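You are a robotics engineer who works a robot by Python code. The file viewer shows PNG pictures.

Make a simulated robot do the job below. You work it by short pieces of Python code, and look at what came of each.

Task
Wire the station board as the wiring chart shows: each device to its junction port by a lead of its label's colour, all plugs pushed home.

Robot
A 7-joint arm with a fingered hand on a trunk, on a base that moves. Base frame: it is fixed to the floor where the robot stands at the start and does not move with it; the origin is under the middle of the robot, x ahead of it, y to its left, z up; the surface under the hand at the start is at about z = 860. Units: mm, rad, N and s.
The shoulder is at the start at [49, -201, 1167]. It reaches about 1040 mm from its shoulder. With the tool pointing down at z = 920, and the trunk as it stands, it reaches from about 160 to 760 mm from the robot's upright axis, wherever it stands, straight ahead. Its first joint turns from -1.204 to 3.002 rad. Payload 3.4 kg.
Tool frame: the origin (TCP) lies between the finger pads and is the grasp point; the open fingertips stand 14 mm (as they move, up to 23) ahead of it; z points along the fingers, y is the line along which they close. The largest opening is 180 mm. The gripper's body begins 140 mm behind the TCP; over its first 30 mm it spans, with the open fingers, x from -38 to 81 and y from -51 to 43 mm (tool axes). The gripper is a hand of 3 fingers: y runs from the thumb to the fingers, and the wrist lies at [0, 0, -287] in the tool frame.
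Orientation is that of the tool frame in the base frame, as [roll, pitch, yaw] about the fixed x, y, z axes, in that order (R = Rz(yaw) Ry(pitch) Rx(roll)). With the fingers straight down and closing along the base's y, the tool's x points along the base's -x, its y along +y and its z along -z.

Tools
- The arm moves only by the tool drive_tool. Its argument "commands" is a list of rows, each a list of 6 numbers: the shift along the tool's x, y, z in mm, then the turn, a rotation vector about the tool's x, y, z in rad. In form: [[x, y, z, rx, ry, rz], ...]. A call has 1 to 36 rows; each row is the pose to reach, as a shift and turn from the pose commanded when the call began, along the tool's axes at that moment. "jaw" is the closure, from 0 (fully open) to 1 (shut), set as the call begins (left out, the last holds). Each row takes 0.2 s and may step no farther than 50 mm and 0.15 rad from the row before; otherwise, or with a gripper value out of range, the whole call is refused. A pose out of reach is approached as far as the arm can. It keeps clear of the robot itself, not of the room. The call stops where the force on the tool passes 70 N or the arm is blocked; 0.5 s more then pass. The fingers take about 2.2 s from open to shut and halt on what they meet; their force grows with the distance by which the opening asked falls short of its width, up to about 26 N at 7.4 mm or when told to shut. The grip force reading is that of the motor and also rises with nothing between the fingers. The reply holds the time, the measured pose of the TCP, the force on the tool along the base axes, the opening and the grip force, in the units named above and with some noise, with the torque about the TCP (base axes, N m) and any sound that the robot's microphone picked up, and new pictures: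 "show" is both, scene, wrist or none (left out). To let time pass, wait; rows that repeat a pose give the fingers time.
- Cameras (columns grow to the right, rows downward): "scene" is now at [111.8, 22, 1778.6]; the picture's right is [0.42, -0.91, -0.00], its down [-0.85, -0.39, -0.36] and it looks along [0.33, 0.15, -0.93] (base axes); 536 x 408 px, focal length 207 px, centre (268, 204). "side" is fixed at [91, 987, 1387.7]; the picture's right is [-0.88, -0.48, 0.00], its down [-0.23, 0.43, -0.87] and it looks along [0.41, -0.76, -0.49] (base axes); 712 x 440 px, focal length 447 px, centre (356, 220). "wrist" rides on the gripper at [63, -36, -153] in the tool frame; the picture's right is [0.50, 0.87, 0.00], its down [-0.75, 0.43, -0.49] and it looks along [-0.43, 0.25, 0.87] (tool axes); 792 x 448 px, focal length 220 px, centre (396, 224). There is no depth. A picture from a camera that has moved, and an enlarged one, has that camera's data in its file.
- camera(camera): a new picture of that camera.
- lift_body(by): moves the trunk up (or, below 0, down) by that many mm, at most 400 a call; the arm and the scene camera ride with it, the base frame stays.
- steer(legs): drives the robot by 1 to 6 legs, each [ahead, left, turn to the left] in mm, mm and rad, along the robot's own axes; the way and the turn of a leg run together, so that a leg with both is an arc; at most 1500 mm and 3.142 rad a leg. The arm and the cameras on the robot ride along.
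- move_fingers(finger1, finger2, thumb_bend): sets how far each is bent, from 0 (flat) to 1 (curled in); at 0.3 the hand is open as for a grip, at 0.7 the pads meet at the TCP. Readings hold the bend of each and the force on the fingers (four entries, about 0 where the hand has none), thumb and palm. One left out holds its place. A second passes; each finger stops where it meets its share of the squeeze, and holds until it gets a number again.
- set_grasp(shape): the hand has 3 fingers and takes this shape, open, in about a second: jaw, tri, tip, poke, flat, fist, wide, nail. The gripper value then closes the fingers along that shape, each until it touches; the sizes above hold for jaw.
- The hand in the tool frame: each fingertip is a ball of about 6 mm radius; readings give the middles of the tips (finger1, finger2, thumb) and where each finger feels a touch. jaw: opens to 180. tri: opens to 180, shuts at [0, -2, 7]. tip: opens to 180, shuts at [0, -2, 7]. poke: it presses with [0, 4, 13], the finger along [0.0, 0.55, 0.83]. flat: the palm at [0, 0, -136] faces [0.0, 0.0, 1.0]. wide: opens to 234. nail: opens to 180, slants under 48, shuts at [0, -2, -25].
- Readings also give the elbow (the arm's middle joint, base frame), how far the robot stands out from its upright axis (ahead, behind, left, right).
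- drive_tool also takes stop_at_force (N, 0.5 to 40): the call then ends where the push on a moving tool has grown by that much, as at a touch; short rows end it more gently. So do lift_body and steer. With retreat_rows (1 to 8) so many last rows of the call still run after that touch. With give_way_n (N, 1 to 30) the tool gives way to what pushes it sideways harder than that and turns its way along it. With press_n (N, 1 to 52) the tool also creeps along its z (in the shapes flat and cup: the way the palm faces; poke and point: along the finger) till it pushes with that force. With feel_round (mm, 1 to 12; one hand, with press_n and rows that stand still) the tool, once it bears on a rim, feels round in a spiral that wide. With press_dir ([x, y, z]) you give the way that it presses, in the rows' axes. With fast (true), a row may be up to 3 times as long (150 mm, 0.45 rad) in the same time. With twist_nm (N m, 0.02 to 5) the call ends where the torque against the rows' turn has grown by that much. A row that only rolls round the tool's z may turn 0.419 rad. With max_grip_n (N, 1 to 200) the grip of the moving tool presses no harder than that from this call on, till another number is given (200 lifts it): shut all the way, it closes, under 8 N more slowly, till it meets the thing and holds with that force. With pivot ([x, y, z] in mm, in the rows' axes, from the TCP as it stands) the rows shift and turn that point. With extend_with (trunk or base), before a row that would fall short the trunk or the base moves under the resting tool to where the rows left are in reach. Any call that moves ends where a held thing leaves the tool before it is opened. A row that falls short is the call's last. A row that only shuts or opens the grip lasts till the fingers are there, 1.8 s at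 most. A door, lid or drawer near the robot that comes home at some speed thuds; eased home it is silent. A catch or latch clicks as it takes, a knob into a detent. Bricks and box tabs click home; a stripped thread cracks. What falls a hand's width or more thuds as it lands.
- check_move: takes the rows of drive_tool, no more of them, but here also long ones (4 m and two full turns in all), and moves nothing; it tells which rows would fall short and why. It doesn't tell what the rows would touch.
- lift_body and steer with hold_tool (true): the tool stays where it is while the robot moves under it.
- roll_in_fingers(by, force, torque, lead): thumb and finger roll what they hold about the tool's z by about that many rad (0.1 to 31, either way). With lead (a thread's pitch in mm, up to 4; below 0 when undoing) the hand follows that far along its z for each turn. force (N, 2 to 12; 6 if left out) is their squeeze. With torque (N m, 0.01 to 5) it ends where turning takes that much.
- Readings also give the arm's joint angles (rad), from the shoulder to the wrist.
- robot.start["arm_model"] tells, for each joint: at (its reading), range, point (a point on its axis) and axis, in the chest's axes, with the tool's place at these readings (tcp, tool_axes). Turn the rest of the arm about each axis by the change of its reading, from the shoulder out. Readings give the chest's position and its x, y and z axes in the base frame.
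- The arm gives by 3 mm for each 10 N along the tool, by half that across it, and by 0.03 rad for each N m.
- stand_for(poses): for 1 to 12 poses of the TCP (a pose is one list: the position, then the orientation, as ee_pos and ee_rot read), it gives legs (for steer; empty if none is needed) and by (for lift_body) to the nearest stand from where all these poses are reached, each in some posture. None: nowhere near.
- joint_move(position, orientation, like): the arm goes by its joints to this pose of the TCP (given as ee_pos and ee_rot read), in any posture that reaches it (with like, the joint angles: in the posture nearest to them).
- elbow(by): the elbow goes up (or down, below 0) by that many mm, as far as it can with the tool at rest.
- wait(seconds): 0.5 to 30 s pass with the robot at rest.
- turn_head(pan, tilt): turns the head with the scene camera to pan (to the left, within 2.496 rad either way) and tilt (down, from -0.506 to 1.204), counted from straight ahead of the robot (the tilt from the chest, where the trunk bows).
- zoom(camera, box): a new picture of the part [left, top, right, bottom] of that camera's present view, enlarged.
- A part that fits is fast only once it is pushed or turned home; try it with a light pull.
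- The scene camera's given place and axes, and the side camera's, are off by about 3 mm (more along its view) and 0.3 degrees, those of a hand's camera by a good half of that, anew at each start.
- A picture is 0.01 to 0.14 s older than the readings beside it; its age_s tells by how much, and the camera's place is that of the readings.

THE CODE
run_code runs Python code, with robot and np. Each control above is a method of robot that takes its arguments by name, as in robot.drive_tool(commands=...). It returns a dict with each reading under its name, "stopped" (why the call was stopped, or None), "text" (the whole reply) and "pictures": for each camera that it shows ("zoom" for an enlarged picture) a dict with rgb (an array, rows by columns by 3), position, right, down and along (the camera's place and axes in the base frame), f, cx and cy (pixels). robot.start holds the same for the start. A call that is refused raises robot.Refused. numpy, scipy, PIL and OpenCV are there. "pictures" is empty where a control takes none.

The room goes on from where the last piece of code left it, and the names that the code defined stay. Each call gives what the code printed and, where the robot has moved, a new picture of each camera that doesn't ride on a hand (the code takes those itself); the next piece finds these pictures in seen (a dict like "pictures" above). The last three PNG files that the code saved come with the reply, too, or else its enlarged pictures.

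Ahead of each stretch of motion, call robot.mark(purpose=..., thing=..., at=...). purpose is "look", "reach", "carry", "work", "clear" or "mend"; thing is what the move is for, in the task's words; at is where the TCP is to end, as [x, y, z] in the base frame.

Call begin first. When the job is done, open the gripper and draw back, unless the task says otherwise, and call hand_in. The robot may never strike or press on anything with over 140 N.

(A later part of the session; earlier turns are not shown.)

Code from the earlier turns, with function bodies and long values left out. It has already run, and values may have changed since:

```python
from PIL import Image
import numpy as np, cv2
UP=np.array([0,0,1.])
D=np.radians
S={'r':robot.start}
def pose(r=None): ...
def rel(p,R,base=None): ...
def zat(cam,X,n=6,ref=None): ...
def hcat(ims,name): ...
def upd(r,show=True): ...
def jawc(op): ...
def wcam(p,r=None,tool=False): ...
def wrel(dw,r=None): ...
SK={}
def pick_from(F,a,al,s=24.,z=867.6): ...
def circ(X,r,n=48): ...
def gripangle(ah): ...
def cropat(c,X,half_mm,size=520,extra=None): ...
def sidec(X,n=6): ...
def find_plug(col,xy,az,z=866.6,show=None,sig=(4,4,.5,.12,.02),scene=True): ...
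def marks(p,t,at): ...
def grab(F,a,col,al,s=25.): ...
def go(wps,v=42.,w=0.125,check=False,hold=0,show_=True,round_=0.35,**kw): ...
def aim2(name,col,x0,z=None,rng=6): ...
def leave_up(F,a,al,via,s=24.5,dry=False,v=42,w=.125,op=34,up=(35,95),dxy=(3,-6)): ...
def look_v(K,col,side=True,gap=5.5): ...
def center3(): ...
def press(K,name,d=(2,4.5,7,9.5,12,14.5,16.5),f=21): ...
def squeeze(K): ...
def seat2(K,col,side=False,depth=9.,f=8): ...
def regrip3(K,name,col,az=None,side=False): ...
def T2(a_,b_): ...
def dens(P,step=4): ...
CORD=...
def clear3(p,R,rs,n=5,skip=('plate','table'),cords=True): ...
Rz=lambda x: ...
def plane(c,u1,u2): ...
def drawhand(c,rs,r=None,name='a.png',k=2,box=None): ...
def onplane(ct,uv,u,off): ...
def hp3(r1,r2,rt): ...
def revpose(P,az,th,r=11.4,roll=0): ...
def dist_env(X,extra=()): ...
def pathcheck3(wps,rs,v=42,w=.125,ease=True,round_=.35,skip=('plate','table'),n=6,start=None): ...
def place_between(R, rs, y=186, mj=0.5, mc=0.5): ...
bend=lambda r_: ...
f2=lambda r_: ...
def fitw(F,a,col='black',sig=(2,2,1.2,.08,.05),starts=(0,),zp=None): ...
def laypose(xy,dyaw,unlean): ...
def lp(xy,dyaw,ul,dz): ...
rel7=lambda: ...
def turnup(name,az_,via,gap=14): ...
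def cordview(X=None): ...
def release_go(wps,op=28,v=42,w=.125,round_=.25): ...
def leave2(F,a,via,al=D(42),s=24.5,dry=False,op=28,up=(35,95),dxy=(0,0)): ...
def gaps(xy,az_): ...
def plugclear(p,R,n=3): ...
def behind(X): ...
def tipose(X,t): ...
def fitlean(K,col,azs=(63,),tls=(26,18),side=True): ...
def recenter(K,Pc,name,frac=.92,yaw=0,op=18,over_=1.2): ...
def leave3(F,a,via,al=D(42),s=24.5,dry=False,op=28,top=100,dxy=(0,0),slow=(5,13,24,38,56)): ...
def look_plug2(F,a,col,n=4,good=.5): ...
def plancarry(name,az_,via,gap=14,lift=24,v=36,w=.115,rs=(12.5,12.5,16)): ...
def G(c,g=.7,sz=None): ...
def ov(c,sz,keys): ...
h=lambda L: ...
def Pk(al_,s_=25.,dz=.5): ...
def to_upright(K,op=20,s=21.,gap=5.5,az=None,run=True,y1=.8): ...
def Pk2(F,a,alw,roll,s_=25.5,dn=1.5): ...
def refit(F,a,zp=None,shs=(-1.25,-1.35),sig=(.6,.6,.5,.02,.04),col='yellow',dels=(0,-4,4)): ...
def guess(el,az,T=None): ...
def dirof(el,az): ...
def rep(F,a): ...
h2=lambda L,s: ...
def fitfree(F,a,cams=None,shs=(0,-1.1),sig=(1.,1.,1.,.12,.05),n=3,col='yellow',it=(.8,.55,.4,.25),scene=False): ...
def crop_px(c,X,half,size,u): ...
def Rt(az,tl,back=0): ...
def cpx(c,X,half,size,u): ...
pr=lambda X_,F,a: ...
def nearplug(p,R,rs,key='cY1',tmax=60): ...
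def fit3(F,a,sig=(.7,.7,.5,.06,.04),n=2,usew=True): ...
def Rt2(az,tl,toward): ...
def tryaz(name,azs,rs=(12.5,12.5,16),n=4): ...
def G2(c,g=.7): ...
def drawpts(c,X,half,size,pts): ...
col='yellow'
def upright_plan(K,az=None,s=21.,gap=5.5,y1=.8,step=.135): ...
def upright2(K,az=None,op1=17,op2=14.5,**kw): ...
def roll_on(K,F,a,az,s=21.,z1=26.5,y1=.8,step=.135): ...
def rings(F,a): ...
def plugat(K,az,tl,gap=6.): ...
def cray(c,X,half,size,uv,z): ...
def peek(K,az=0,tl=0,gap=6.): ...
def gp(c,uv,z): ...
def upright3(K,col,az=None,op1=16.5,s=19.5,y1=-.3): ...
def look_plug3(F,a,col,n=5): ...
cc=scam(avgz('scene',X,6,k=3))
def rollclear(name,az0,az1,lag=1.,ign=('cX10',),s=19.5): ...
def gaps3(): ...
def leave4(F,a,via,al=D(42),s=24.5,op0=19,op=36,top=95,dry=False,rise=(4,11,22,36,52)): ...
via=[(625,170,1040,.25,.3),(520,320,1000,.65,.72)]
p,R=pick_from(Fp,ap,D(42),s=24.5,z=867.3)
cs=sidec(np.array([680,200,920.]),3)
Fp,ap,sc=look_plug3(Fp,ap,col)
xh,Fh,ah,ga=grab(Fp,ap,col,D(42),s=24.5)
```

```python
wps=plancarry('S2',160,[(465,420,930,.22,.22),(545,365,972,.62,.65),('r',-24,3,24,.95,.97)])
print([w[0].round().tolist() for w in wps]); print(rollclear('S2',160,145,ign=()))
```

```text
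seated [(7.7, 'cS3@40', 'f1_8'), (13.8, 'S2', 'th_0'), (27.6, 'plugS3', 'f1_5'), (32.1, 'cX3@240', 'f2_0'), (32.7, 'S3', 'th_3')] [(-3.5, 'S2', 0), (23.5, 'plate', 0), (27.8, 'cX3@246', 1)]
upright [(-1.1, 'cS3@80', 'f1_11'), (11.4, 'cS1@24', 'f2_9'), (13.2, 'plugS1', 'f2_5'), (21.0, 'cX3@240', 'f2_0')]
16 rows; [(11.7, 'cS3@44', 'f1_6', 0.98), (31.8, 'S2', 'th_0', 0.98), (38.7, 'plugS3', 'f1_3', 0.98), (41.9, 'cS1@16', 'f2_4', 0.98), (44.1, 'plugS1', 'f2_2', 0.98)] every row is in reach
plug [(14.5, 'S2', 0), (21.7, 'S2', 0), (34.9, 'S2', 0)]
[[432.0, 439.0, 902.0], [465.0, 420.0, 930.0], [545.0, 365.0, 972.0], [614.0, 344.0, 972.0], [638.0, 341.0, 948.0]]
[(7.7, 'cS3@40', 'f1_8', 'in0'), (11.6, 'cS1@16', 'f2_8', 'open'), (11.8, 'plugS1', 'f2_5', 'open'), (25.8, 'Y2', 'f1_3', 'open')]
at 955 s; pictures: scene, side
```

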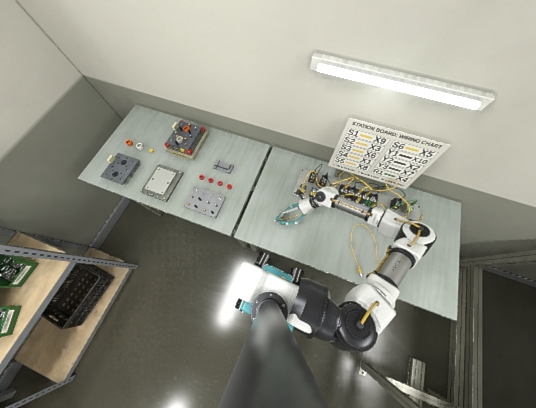

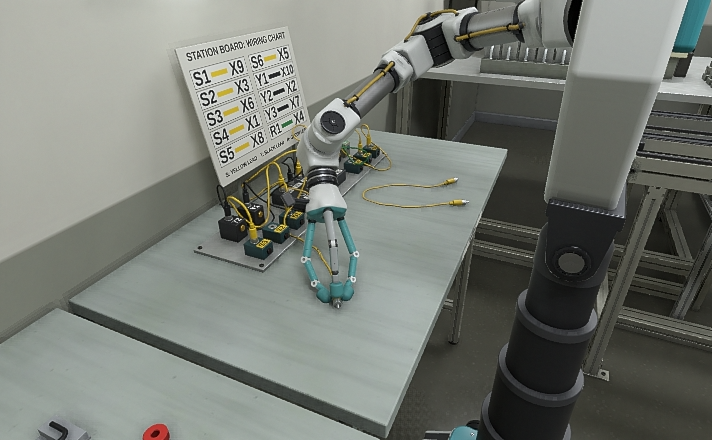

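```python
marks('carry','yellow lead plug to S2',wps[-1][0])
r=go(wps,v=36,w=.115); print('grip',gripangle(ah))
xh,Fh,ah,K=aim2('S2',col,xh)
cw,cs=None,sidec(K+UP*30+np.array([20,-60,0]),4); Image.fromarray(G2(cs)['rgb']).resize((1424,880),Image.LANCZOS).save('b.png')
cw=wcam(robot.camera(camera='wrist')['pictures']['wrist']); Image.fromarray(G2(cw,.75)['rgb']).resize((1584,896),Image.LANCZOS).save('c.png')
```

```text
t 959.9 stop: None | p [638.6, 344.1, 948.1] F [0.4, 0.4, -0.2] M [0.01, 0.02, -0.03] open 10.1 grip 5.7 
   ff [5.3, 5.4, 0.1, 0.0, 0.1, 0.1] tips [[11.3, 6.7, 9.3], [-11.1, 8.2, 9.0], [0.4, -16.2, 7.5]] q [1.695, 0.201, -2.26, 2.051, 0.805, -1.408, 2.454]
   >> ['touch: [[6.9, 6.2, 9.2], [-7.5, 7.3, 9.5], -]', "joints allow a turn about the tool's z of: [2.094, -5.585]", 'stops so far: 1']
grip (-6.0, 22.5)
hand fit [([-0.3, 6.9, 10.6], [-0.7, 39.5], [-0.7, -14.4, 36.5], 0.438), ([-0.3, 6.9, 10.6], [-0.7, 39.5], [-0.7, -14.4, 36.5], 0.438)]
ring [649.78 337.21 895.5 ] 0.65 refined [649.69 337.22 895.5 ] radius 9.01 n 40 -> dz 2.7
tip-socket [-0.2   2.82 15.19] axis [ 0.01 -0.01  1.  ]
at 960 s; pictures: scene, side, a.png, b.png, c.png
```

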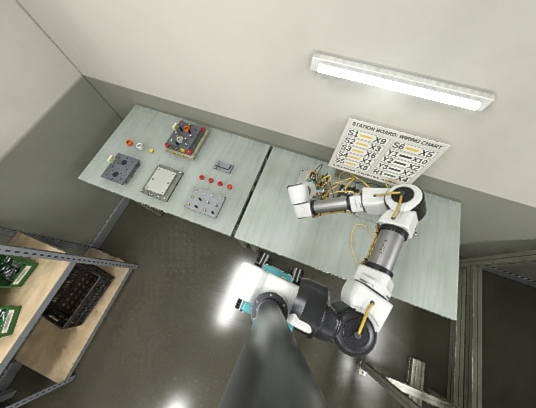

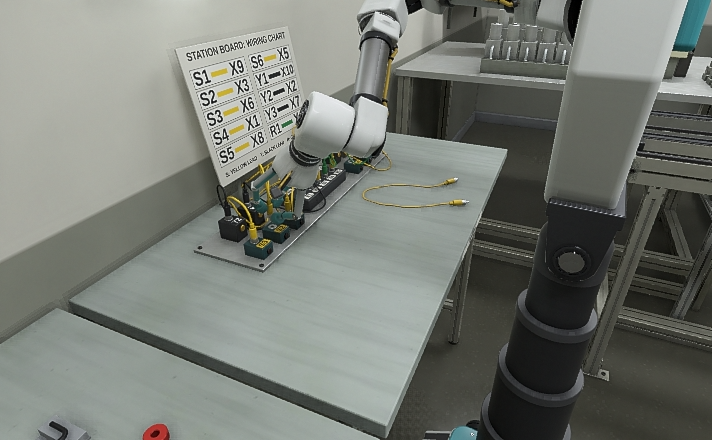

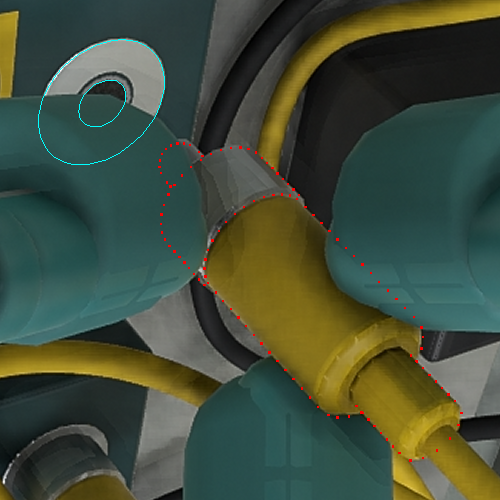

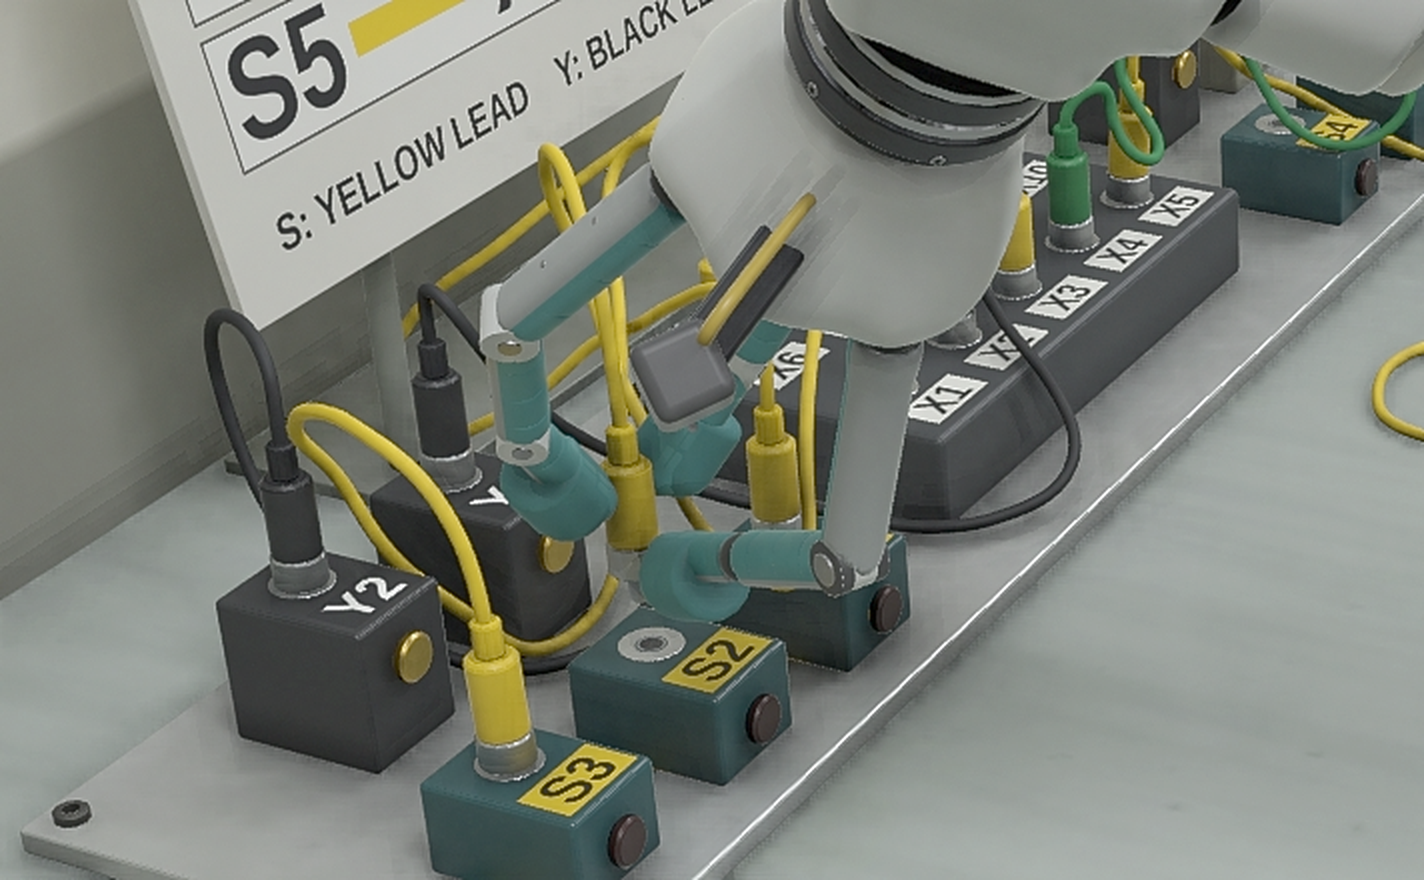

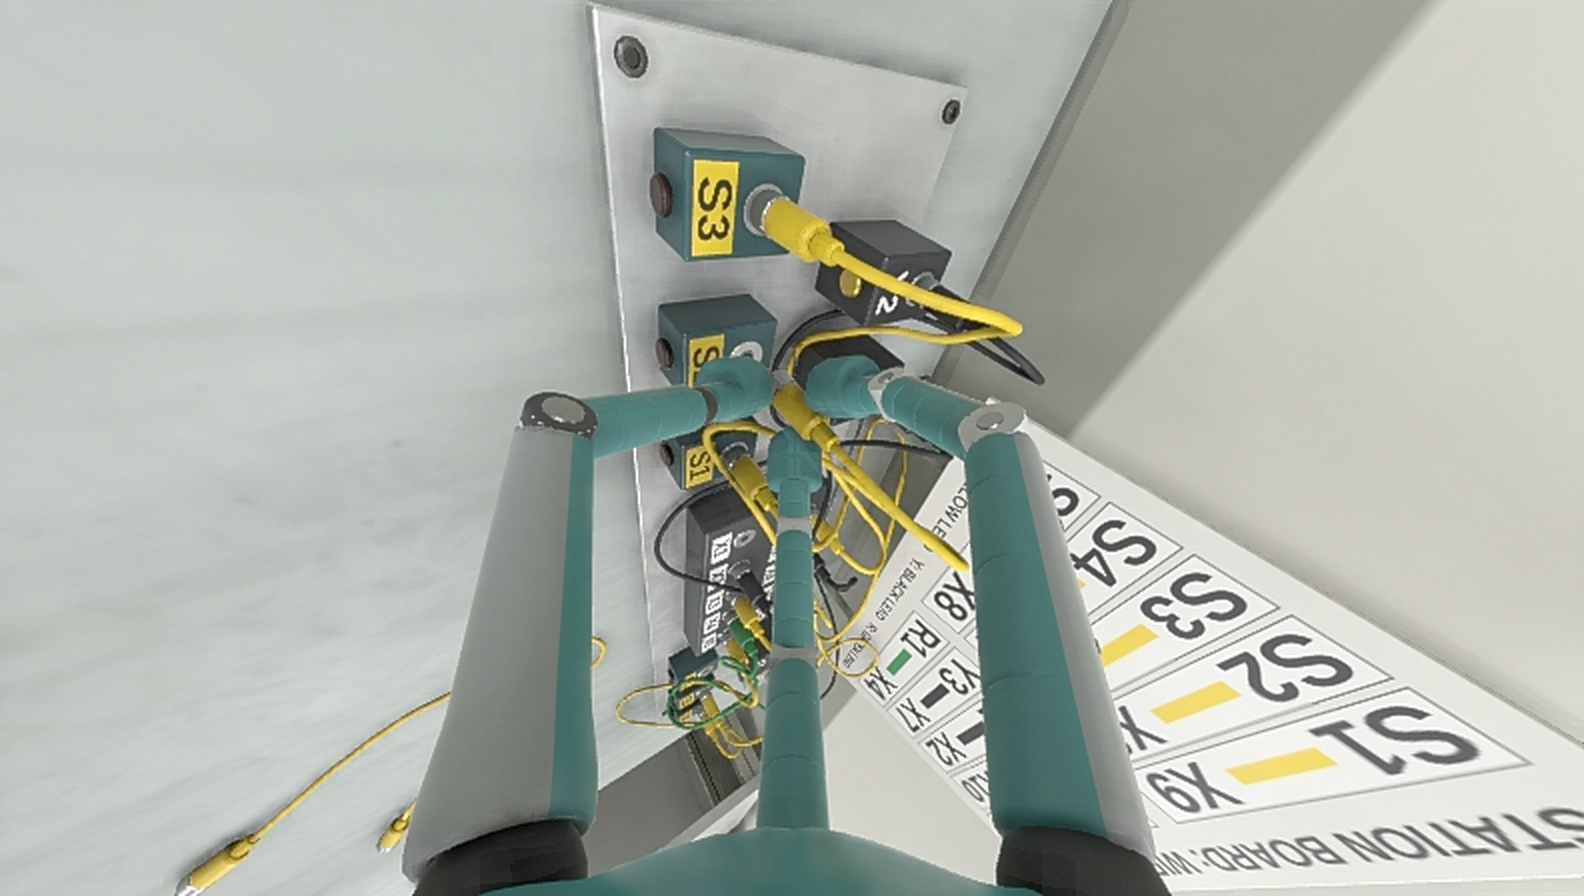

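```python
K=np.array([649.3,337.7,895.5]); marks('carry','yellow lead plug into S2',pose()[0]-UP*20)
ok,F,a=seat2(K,col,side=True); print(ok)
```

```text
t 962.2 stop: None | p [636.4, 342.5, 927.6] F [-0.1, 0.2, 6.4] M [-0.05, -0.08, -0.01] open 12.4 grip 5.9 
   ff [5.8, 6.1, 0.1, 0.0, 0.0, 0.0] tips [[11.0, 8.3, 8.8], [-11.1, 10.1, 10.4], [0.4, -16.2, 7.5]] q [1.553, 0.243, -2.19, 2.014, 0.698, -1.494, 2.396]
   >> ['touch: [[6.8, 9.4, 9.0], [-6.6, 10.2, 10.6], -]', "joints allow a turn about the tool's z of: [2.094, -5.585]", 'stops so far: 1']
tip-socket (rigid) [-1.3   0.56 -5.11]
  off [-0.3 -0.5] gap 5.7 tilt [ 3.9 -1.9] neck-K [ 2.7 -1.9 43.6] sc 0.840
grip (7.7, 22.2)
True
at 962 s; pictures: scene, side, a.png
```

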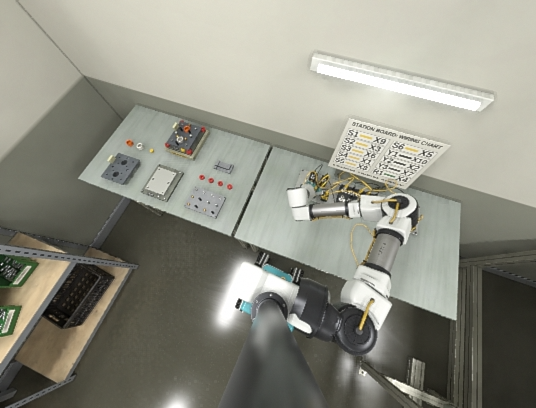

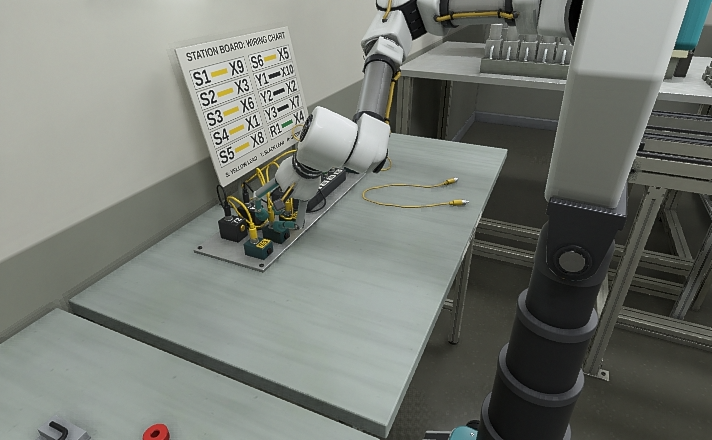

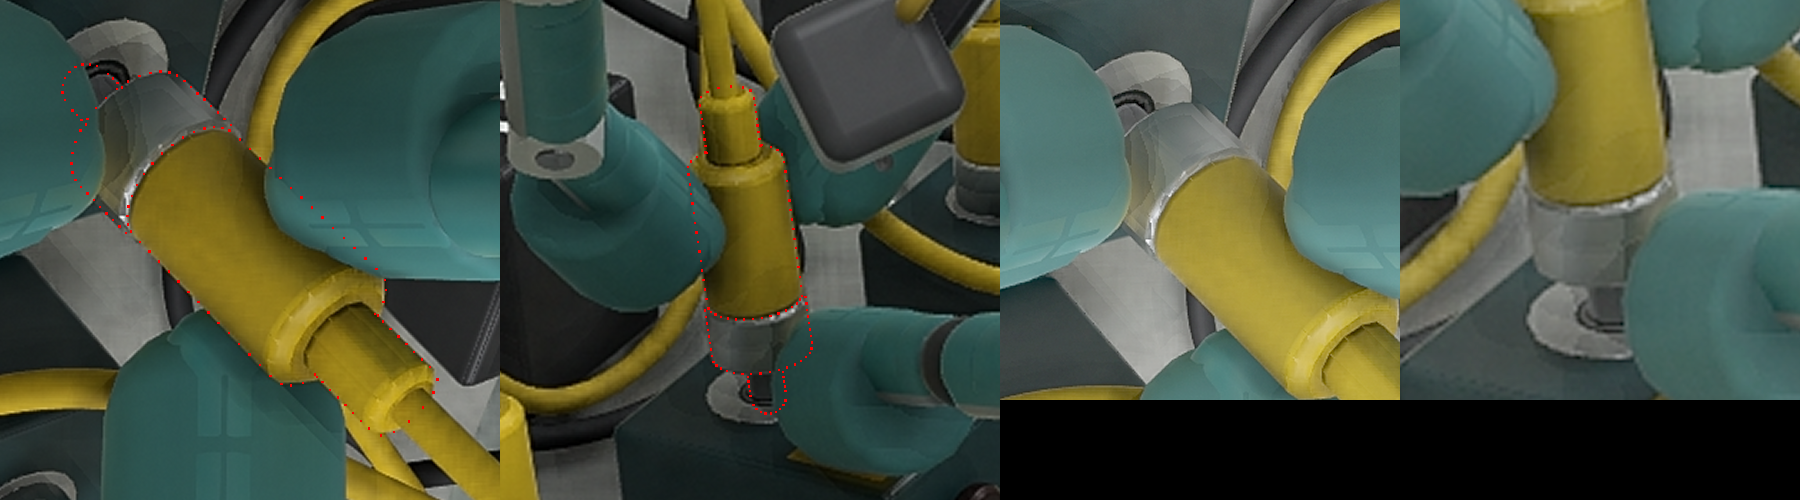

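```python
marks('work','plug in S2: take it upright',K+UP*32)
ok,F,a,az=upright3(K,col,az=D(148),op1=16); print(ok)
if ok:
    pl=roll_on(K+(F+20*a-K)*[.6,.6,0],F,a,az,s=20,z1=25.3,y1=.3); r=upd(robot.drive_tool(commands=[[float(x) for x in rel(*q)] for q in pl])); print(center3()); cw,cs=peek(K)
```

```text
t 963.4 stop: None | p [645.6, 337.0, 928.0] F [-0.6, -0.1, 0.3] M [-0.03, 0.05, -0.01] open 15.2 grip 0.1 
   ff [0.1, 0.0, 0.0, 0.0, 0.1, 0.0] tips [[13.1, 7.1, 8.4], [-12.0, 6.5, 7.1], [0.4, -14.4, 8.0]] q [1.573, 0.307, -2.079, 1.957, 0.916, -1.381, 2.257]
   >> ["joints allow a turn about the tool's z of: [2.269, -5.585]", 'stops so far: 1']
  off [-0.6 -0.9] gap 6.5 tilt [ 2.5 -0.8] neck-K [ 1.3 -1.6 44.4] sc 0.782
axis pt in tool [0.97 0.75 7.32] (array([ 0.71, -0.08]), np.float64(14.318565180580116))
True
t 965.2 stop: None | p [649.5, 336.6, 926.3] F [-0.3, 0.6, -0.3] M [0.01, 0.01, 0.01] open 15.1 grip 0.1 
   ff [0.1, 0.2, 0.0, 0.0, 0.1, 0.0] tips [[13.1, 7.1, 8.4], [-12.0, 6.5, 7.1], [0.4, -14.4, 8.0]] q [1.56, 0.356, -1.859, 1.656, 1.527, -1.278, 1.866]
   >> ["joints allow a turn about the tool's z of: [1.047, -4.712]", 'stops so far: 1']
(array([ 0.71, -0.08]), np.float64(14.318565180580116))
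at 965 s; pictures: scene, side, b.png, a.png
```

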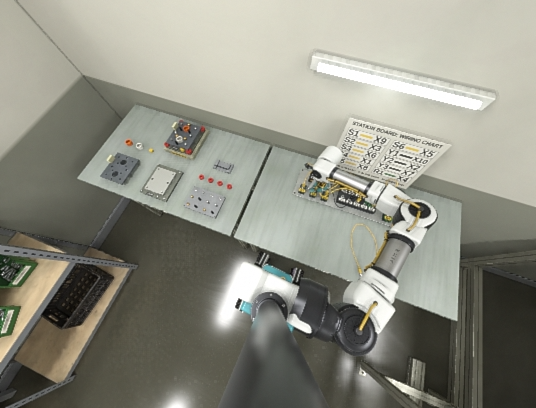

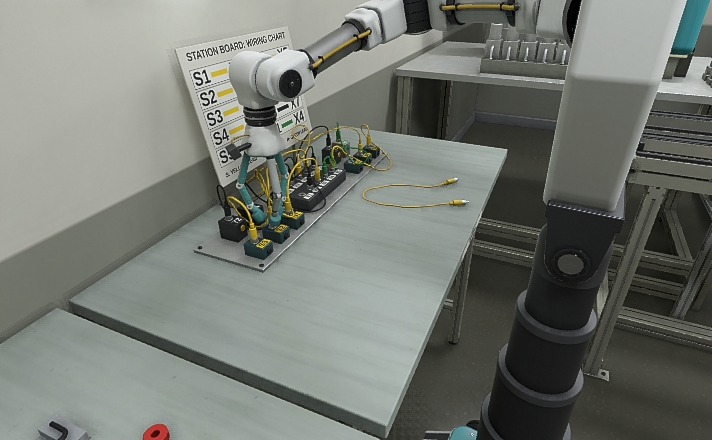

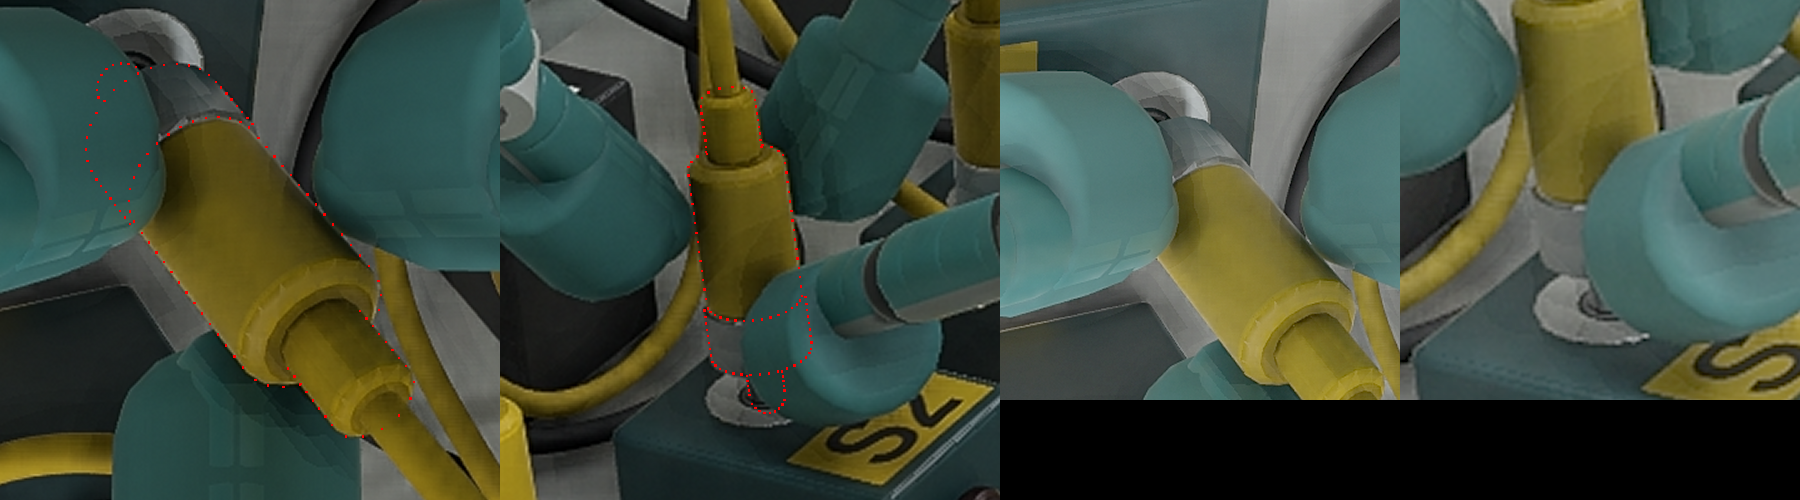

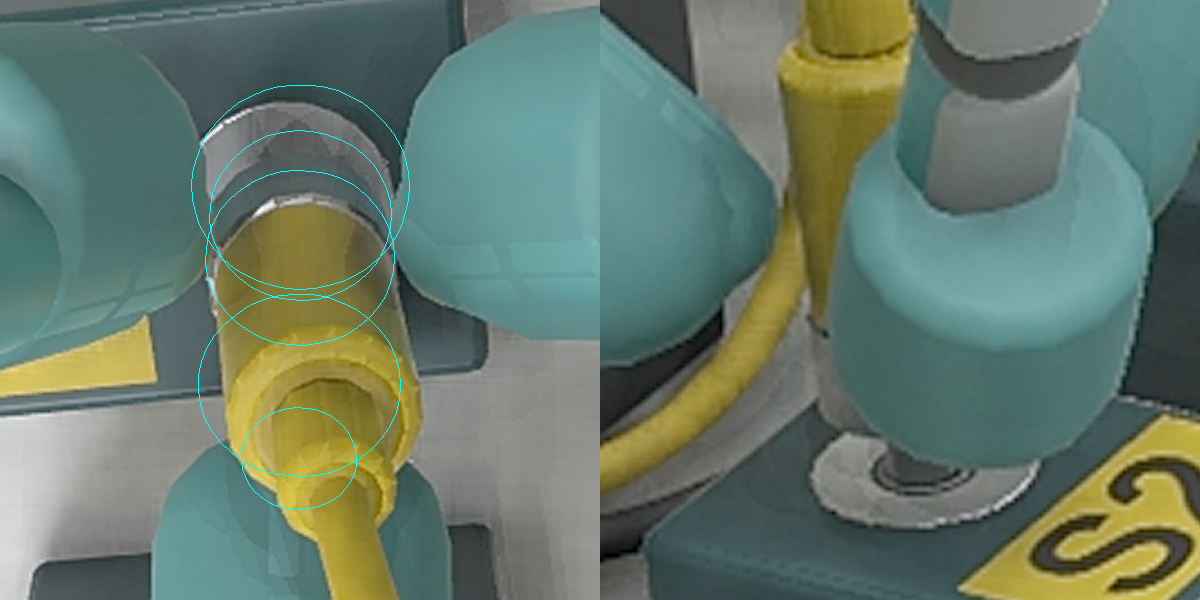

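```python
def finish(K,name):
    r=upd(robot.drive_tool(commands=[wrel([0,0,0])],jaw=jawc(12),max_grip_n=22)); print(center3(),gaps3())
    if gaps3().max()<140 and min(S['r']['finger forces'][i] for i in (0,1,4))>1.0:
        marks('work','press the yellow plug home in '+name,K+UP*26)
        r=upd(robot.drive_tool(commands=[wrel([0,0,0])],jaw=1.0,max_grip_n=22)); print(center3(),gaps3())
        if gaps3().max()<142: return press(K,name)
K=np.array([648.4,336.3,895.5]); finish(K,'S2'); cw,cs=peek(K,gap=0)
```

```text
t 966.0 stop: None | p [649.9, 337.3, 926.5] F [0.0, -0.3, -0.5] M [0.0, 0.03, -0.01] open 11.3 grip 0.1 
   ff [0.2, 0.4, 0.0, 0.0, 0.2, 0.1] tips [[10.5, 5.8, 8.2], [-12.0, 6.5, 7.1], [-0.1, -13.3, 8.5]] q [1.56, 0.356, -1.857, 1.655, 1.527, -1.279, 1.866]
   >> ['mean force: [-0.09, -0.45, 0.13]', 'touch: [-, [-7.0, 2.7, 7.3], -]', "joints allow a turn about the tool's z of: [1.047, -4.712]", 'stops so far: 1']
(array([-0.95, -0.34]), np.float64(12.99203161953831)) [120. 126. 114.]
at 966 s; pictures: scene, side, a.png
```

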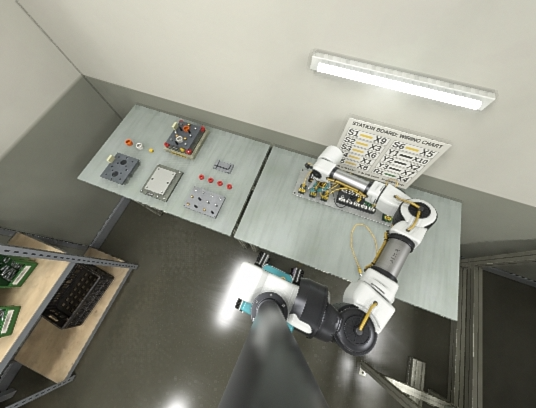

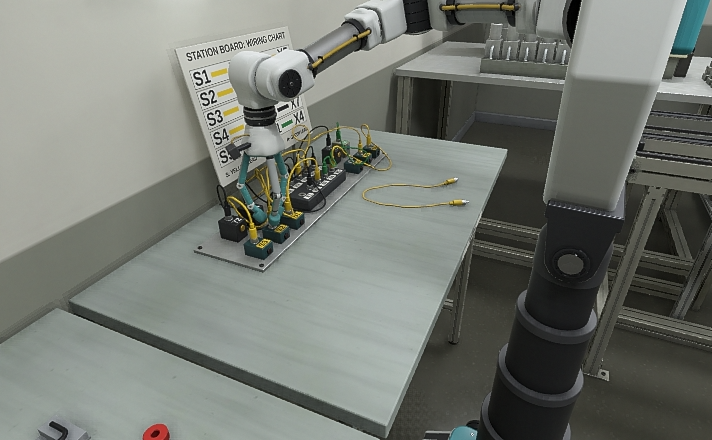

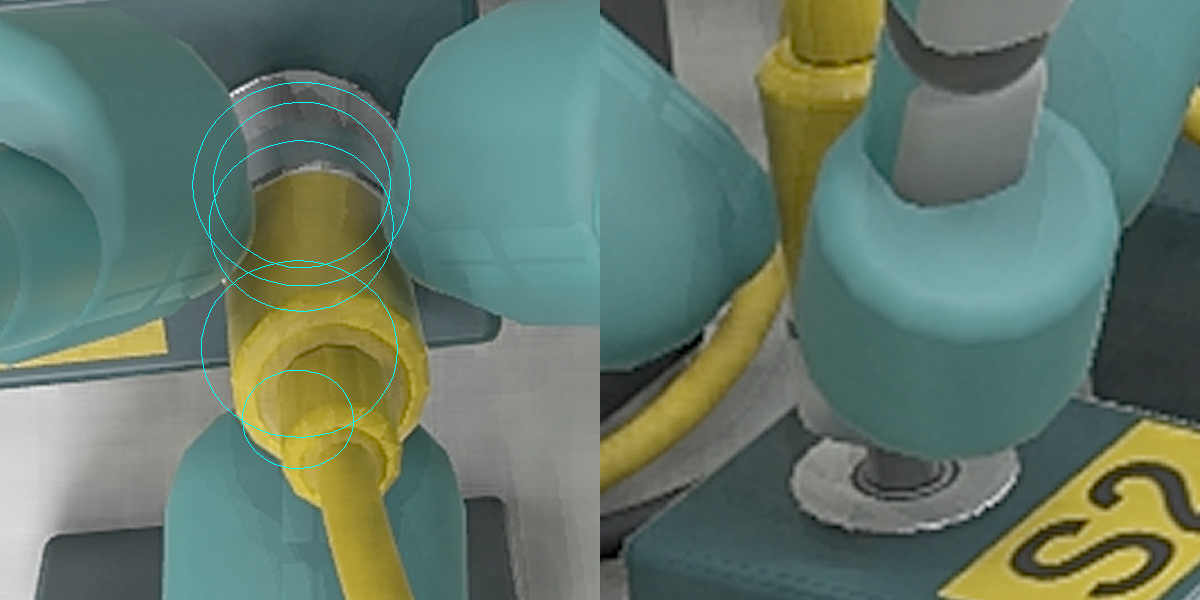

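```python
marks('work','press the yellow plug home in S2',K+UP*26)
r=upd(robot.drive_tool(commands=[wrel([0,0,0])],jaw=1.0,max_grip_n=22)); print(center3(),gaps3())
if gaps3().max()<142: press(K+[0,.4,0],'S2')
cw,cs=peek(K,gap=0)
```

```text
t 967.0 stop: None | p [649.7, 337.7, 926.0] F [-0.1, 1.4, 0.6] M [0.01, -0.01, 0.03] open 8.0 grip 14.8 
   ff [14.9, 16.8, 0.1, 0.1, 17.4, 0.0] tips [[9.4, 5.2, 7.8], [-10.2, 7.0, 7.2], [-0.2, -7.8, 6.1]] q [1.559, 0.356, -1.859, 1.655, 1.525, -1.278, 1.866]
   >> ['mean force: [-0.05, 0.33, 0.44]', 'touch: [[6.0, 3.9, 6.9], [-6.3, 4.4, 6.9], [-0.1, -4.7, 7.2]]', "joints allow a turn about the tool's z of: [1.047, -4.712]", 'stops so far: 1']
(array([-0.72,  2.63]), np.float64(10.440687374678147)) [141. 118. 101.]
centre [-0.7  2.6] r 10.4 to socket [-3.1  1.   0. ]
t 968.8 stop: None | p [649.0, 337.9, 919.2] F [-2.6, 1.1, 15.4] M [-0.07, -0.04, 0.0] open 8.1 grip 21.7 
   ff [20.6, 23.6, 0.0, 0.0, 25.3, 0.0] tips [[8.7, 4.1, 7.2], [-8.7, 8.5, 6.6], [-0.2, -7.8, 6.1]] q [1.545, 0.353, -1.862, 1.649, 1.506, -1.269, 1.869]
   >> ['touch: [[6.6, 2.5, 7.0], [-6.8, 5.3, 6.7], [0.1, -4.9, 6.0]]', "joints allow a turn about the tool's z of: [1.047, -4.712]", 'heard: snap', 'stops so far: 1']
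S2 SNAP
at 969 s; pictures: scene, side, a.png
```

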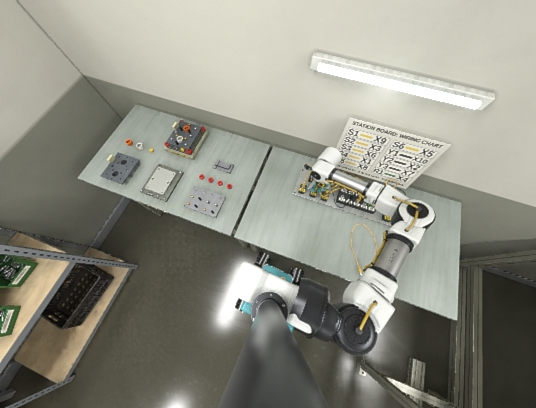

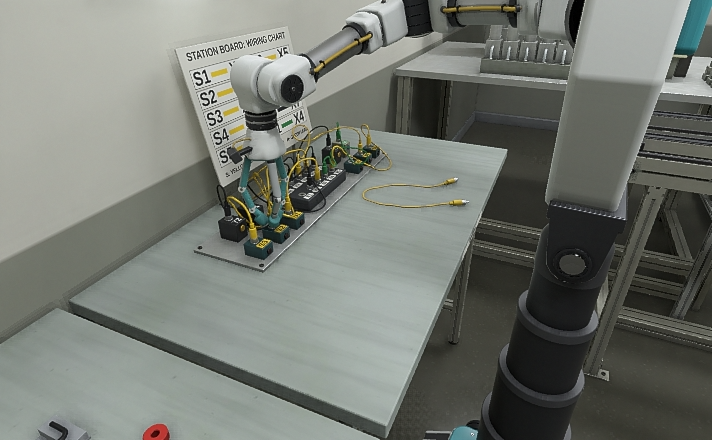

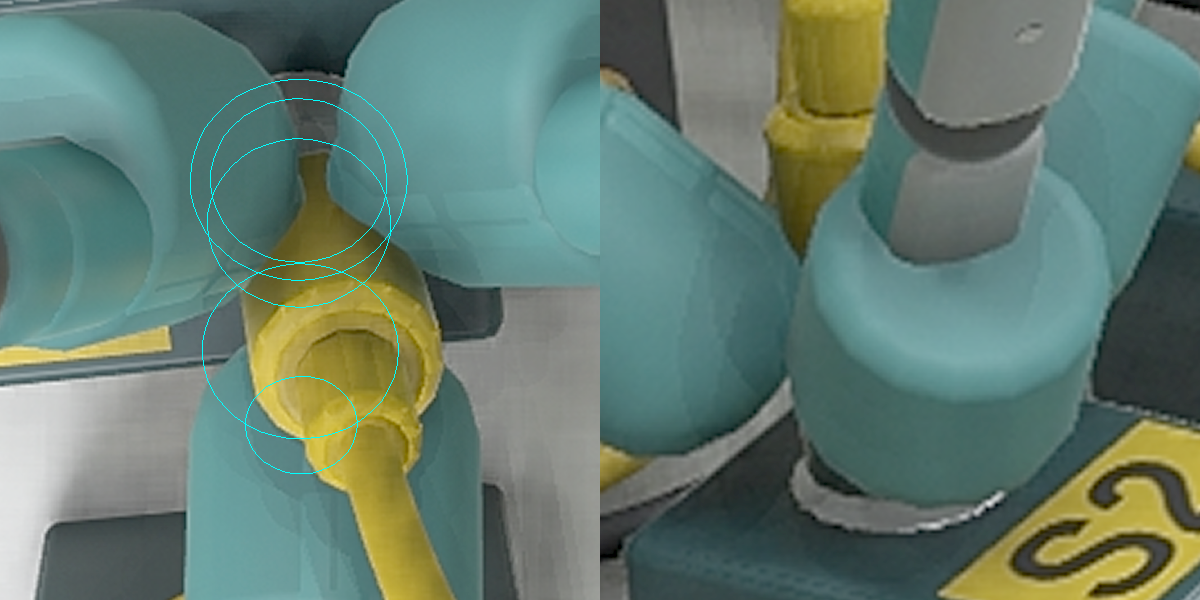

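```python
sh=[]; c=robot.camera(camera='side')['pictures']['side']; L6=[]
for uA,uB in (((450,203),(469,202)),((443,183),(458,179))):
    A=gp(c,uA,866.6); B=gp(c,uB,866.6); az0=np.degrees(np.arctan2(*(B-A)[1::-1]))%360
    L6.append(find_plug('yellow',((A+B)/2)[:2],az0,show=sh))
cordview(np.array([670,190,900.])); hcat(sh,'c.png')
for Fp,ap in L6:
    p,R=pick_from(Fp,ap,D(42),s=24.5,z=867.3); print(p, robot.check_move(commands=[[float(x) for x in rel(p,R)]])['text'])
```

```text
yellow mid [345.8 -14.2 865.6] az 233.6 el -1.7 sc 0.78 [4.8 2.7]
yellow mid [ 388.9 -131.7  869. ] az 275.7 el 10.6 sc 0.67 [ 2.  -1.6]
[351.22  -6.88 877.54] every row is in reach
fingertips at the last pose, as now bent (base frame): [[339.0, -3.0, 864.0], [355.0, -12.0, 861.0], [342.0, -14.0, 874.0]]
[ 388.01 -122.79  877.54] every row is in reach
fingertips at the last pose, as now bent (base frame): [[376.0, -126.0, 865.0], [394.0, -121.0, 862.0], [386.0, -132.0, 874.0]]
at 969 s; pictures: scene, side, a.png, b.png, c.png
```

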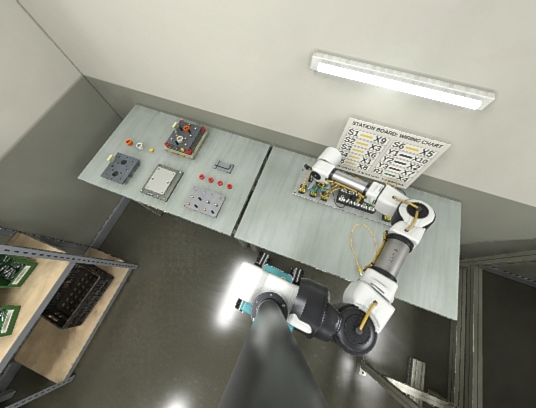

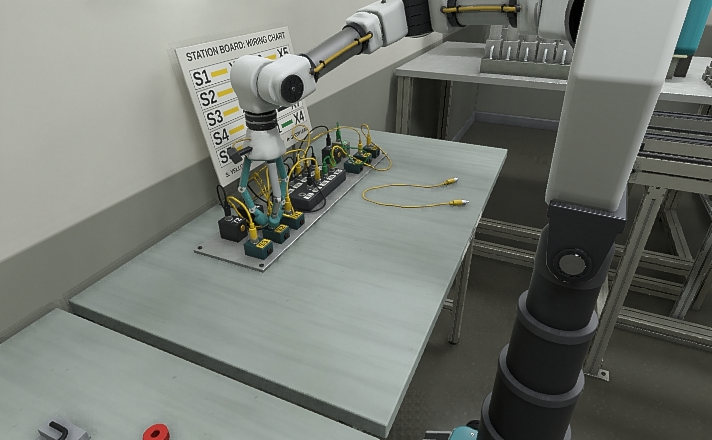

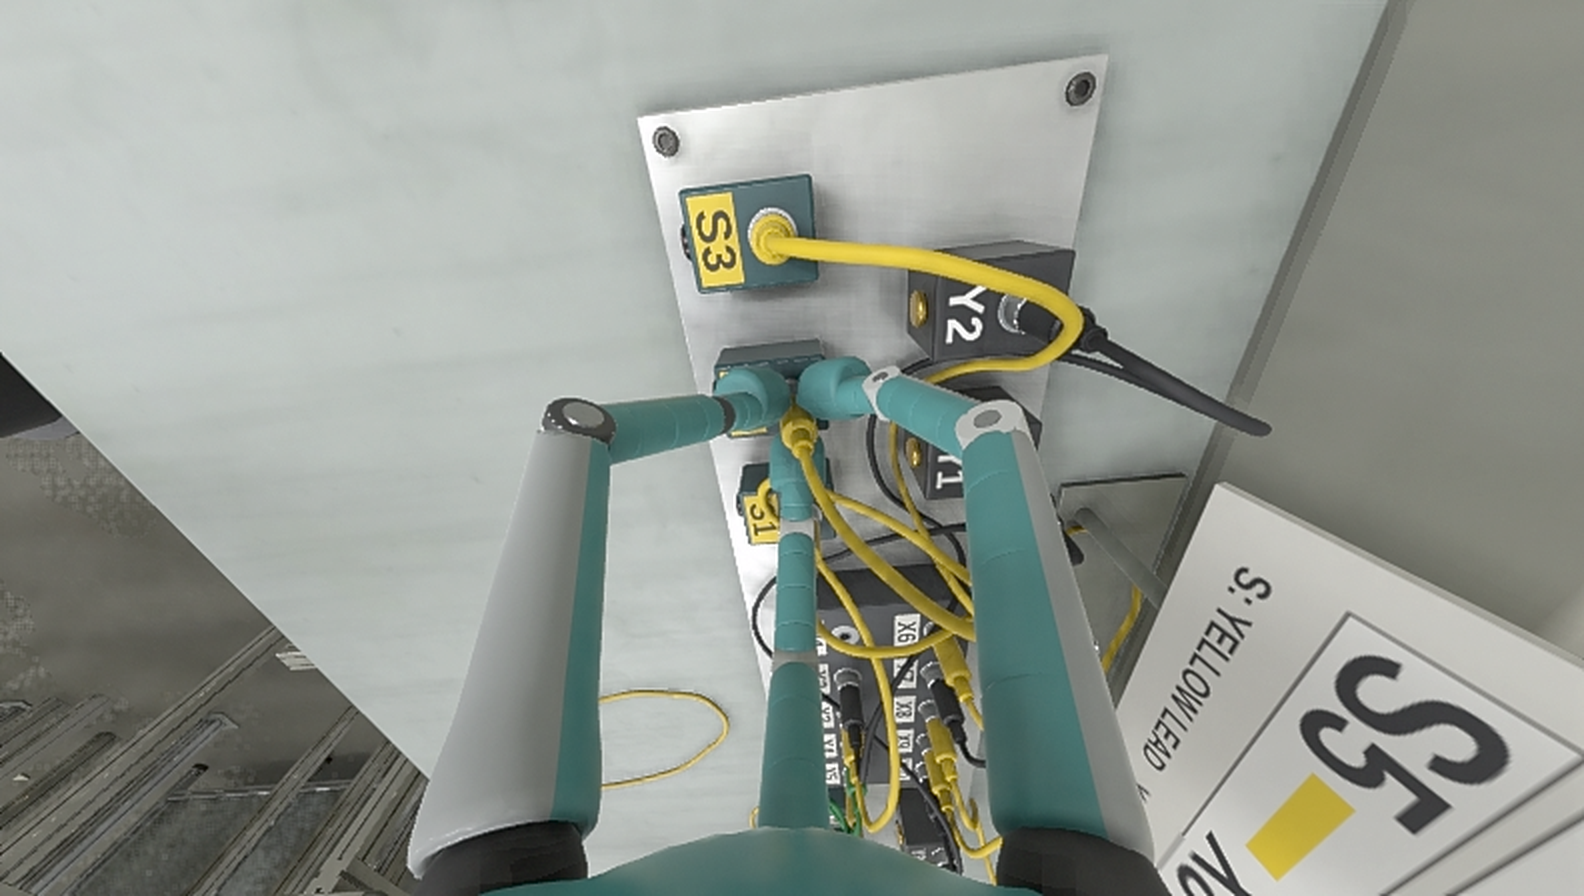

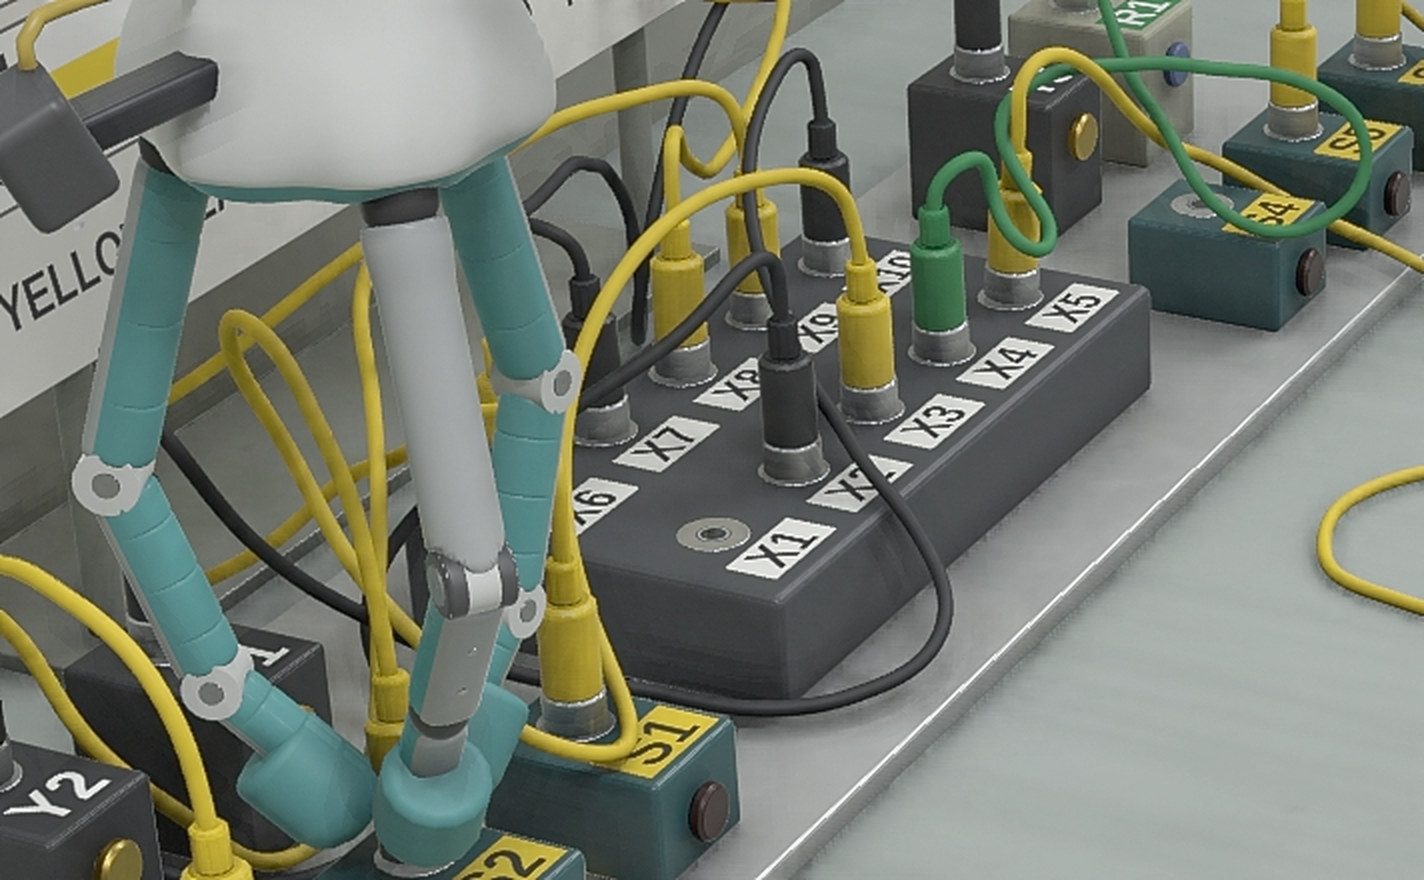

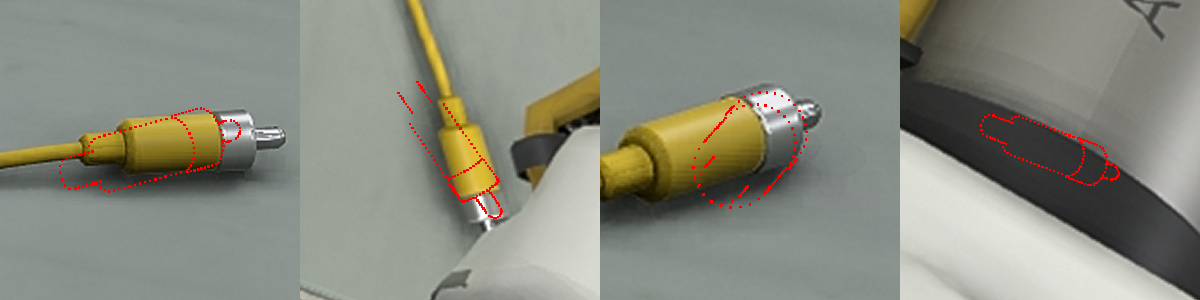

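```python
print(SK['S4'],SK.get('S4_'))
X4=np.array([675,-60,920.]); cs4=sidec(X4,6); cs4=dict(cs4); 
im=[zat('side',X4,6)['rgb'].astype(np.float32) for i in range(3)]; cs4['rgb']=np.mean(im,0).astype(np.uint8)
ex=[np.array(CORD['cX4'],float),np.array(CORD['cX5'],float),circ(SK['S4'],8.85)]
hcat([cropat(cs4,X4,75,900,extra=ex),cropat(cc,X4,75,900,extra=ex)],'a.png')
```

```text
[678.8 -68.  895.8] [657.13 -71.82 895.8 ]
at 969 s; pictures: a.png
```

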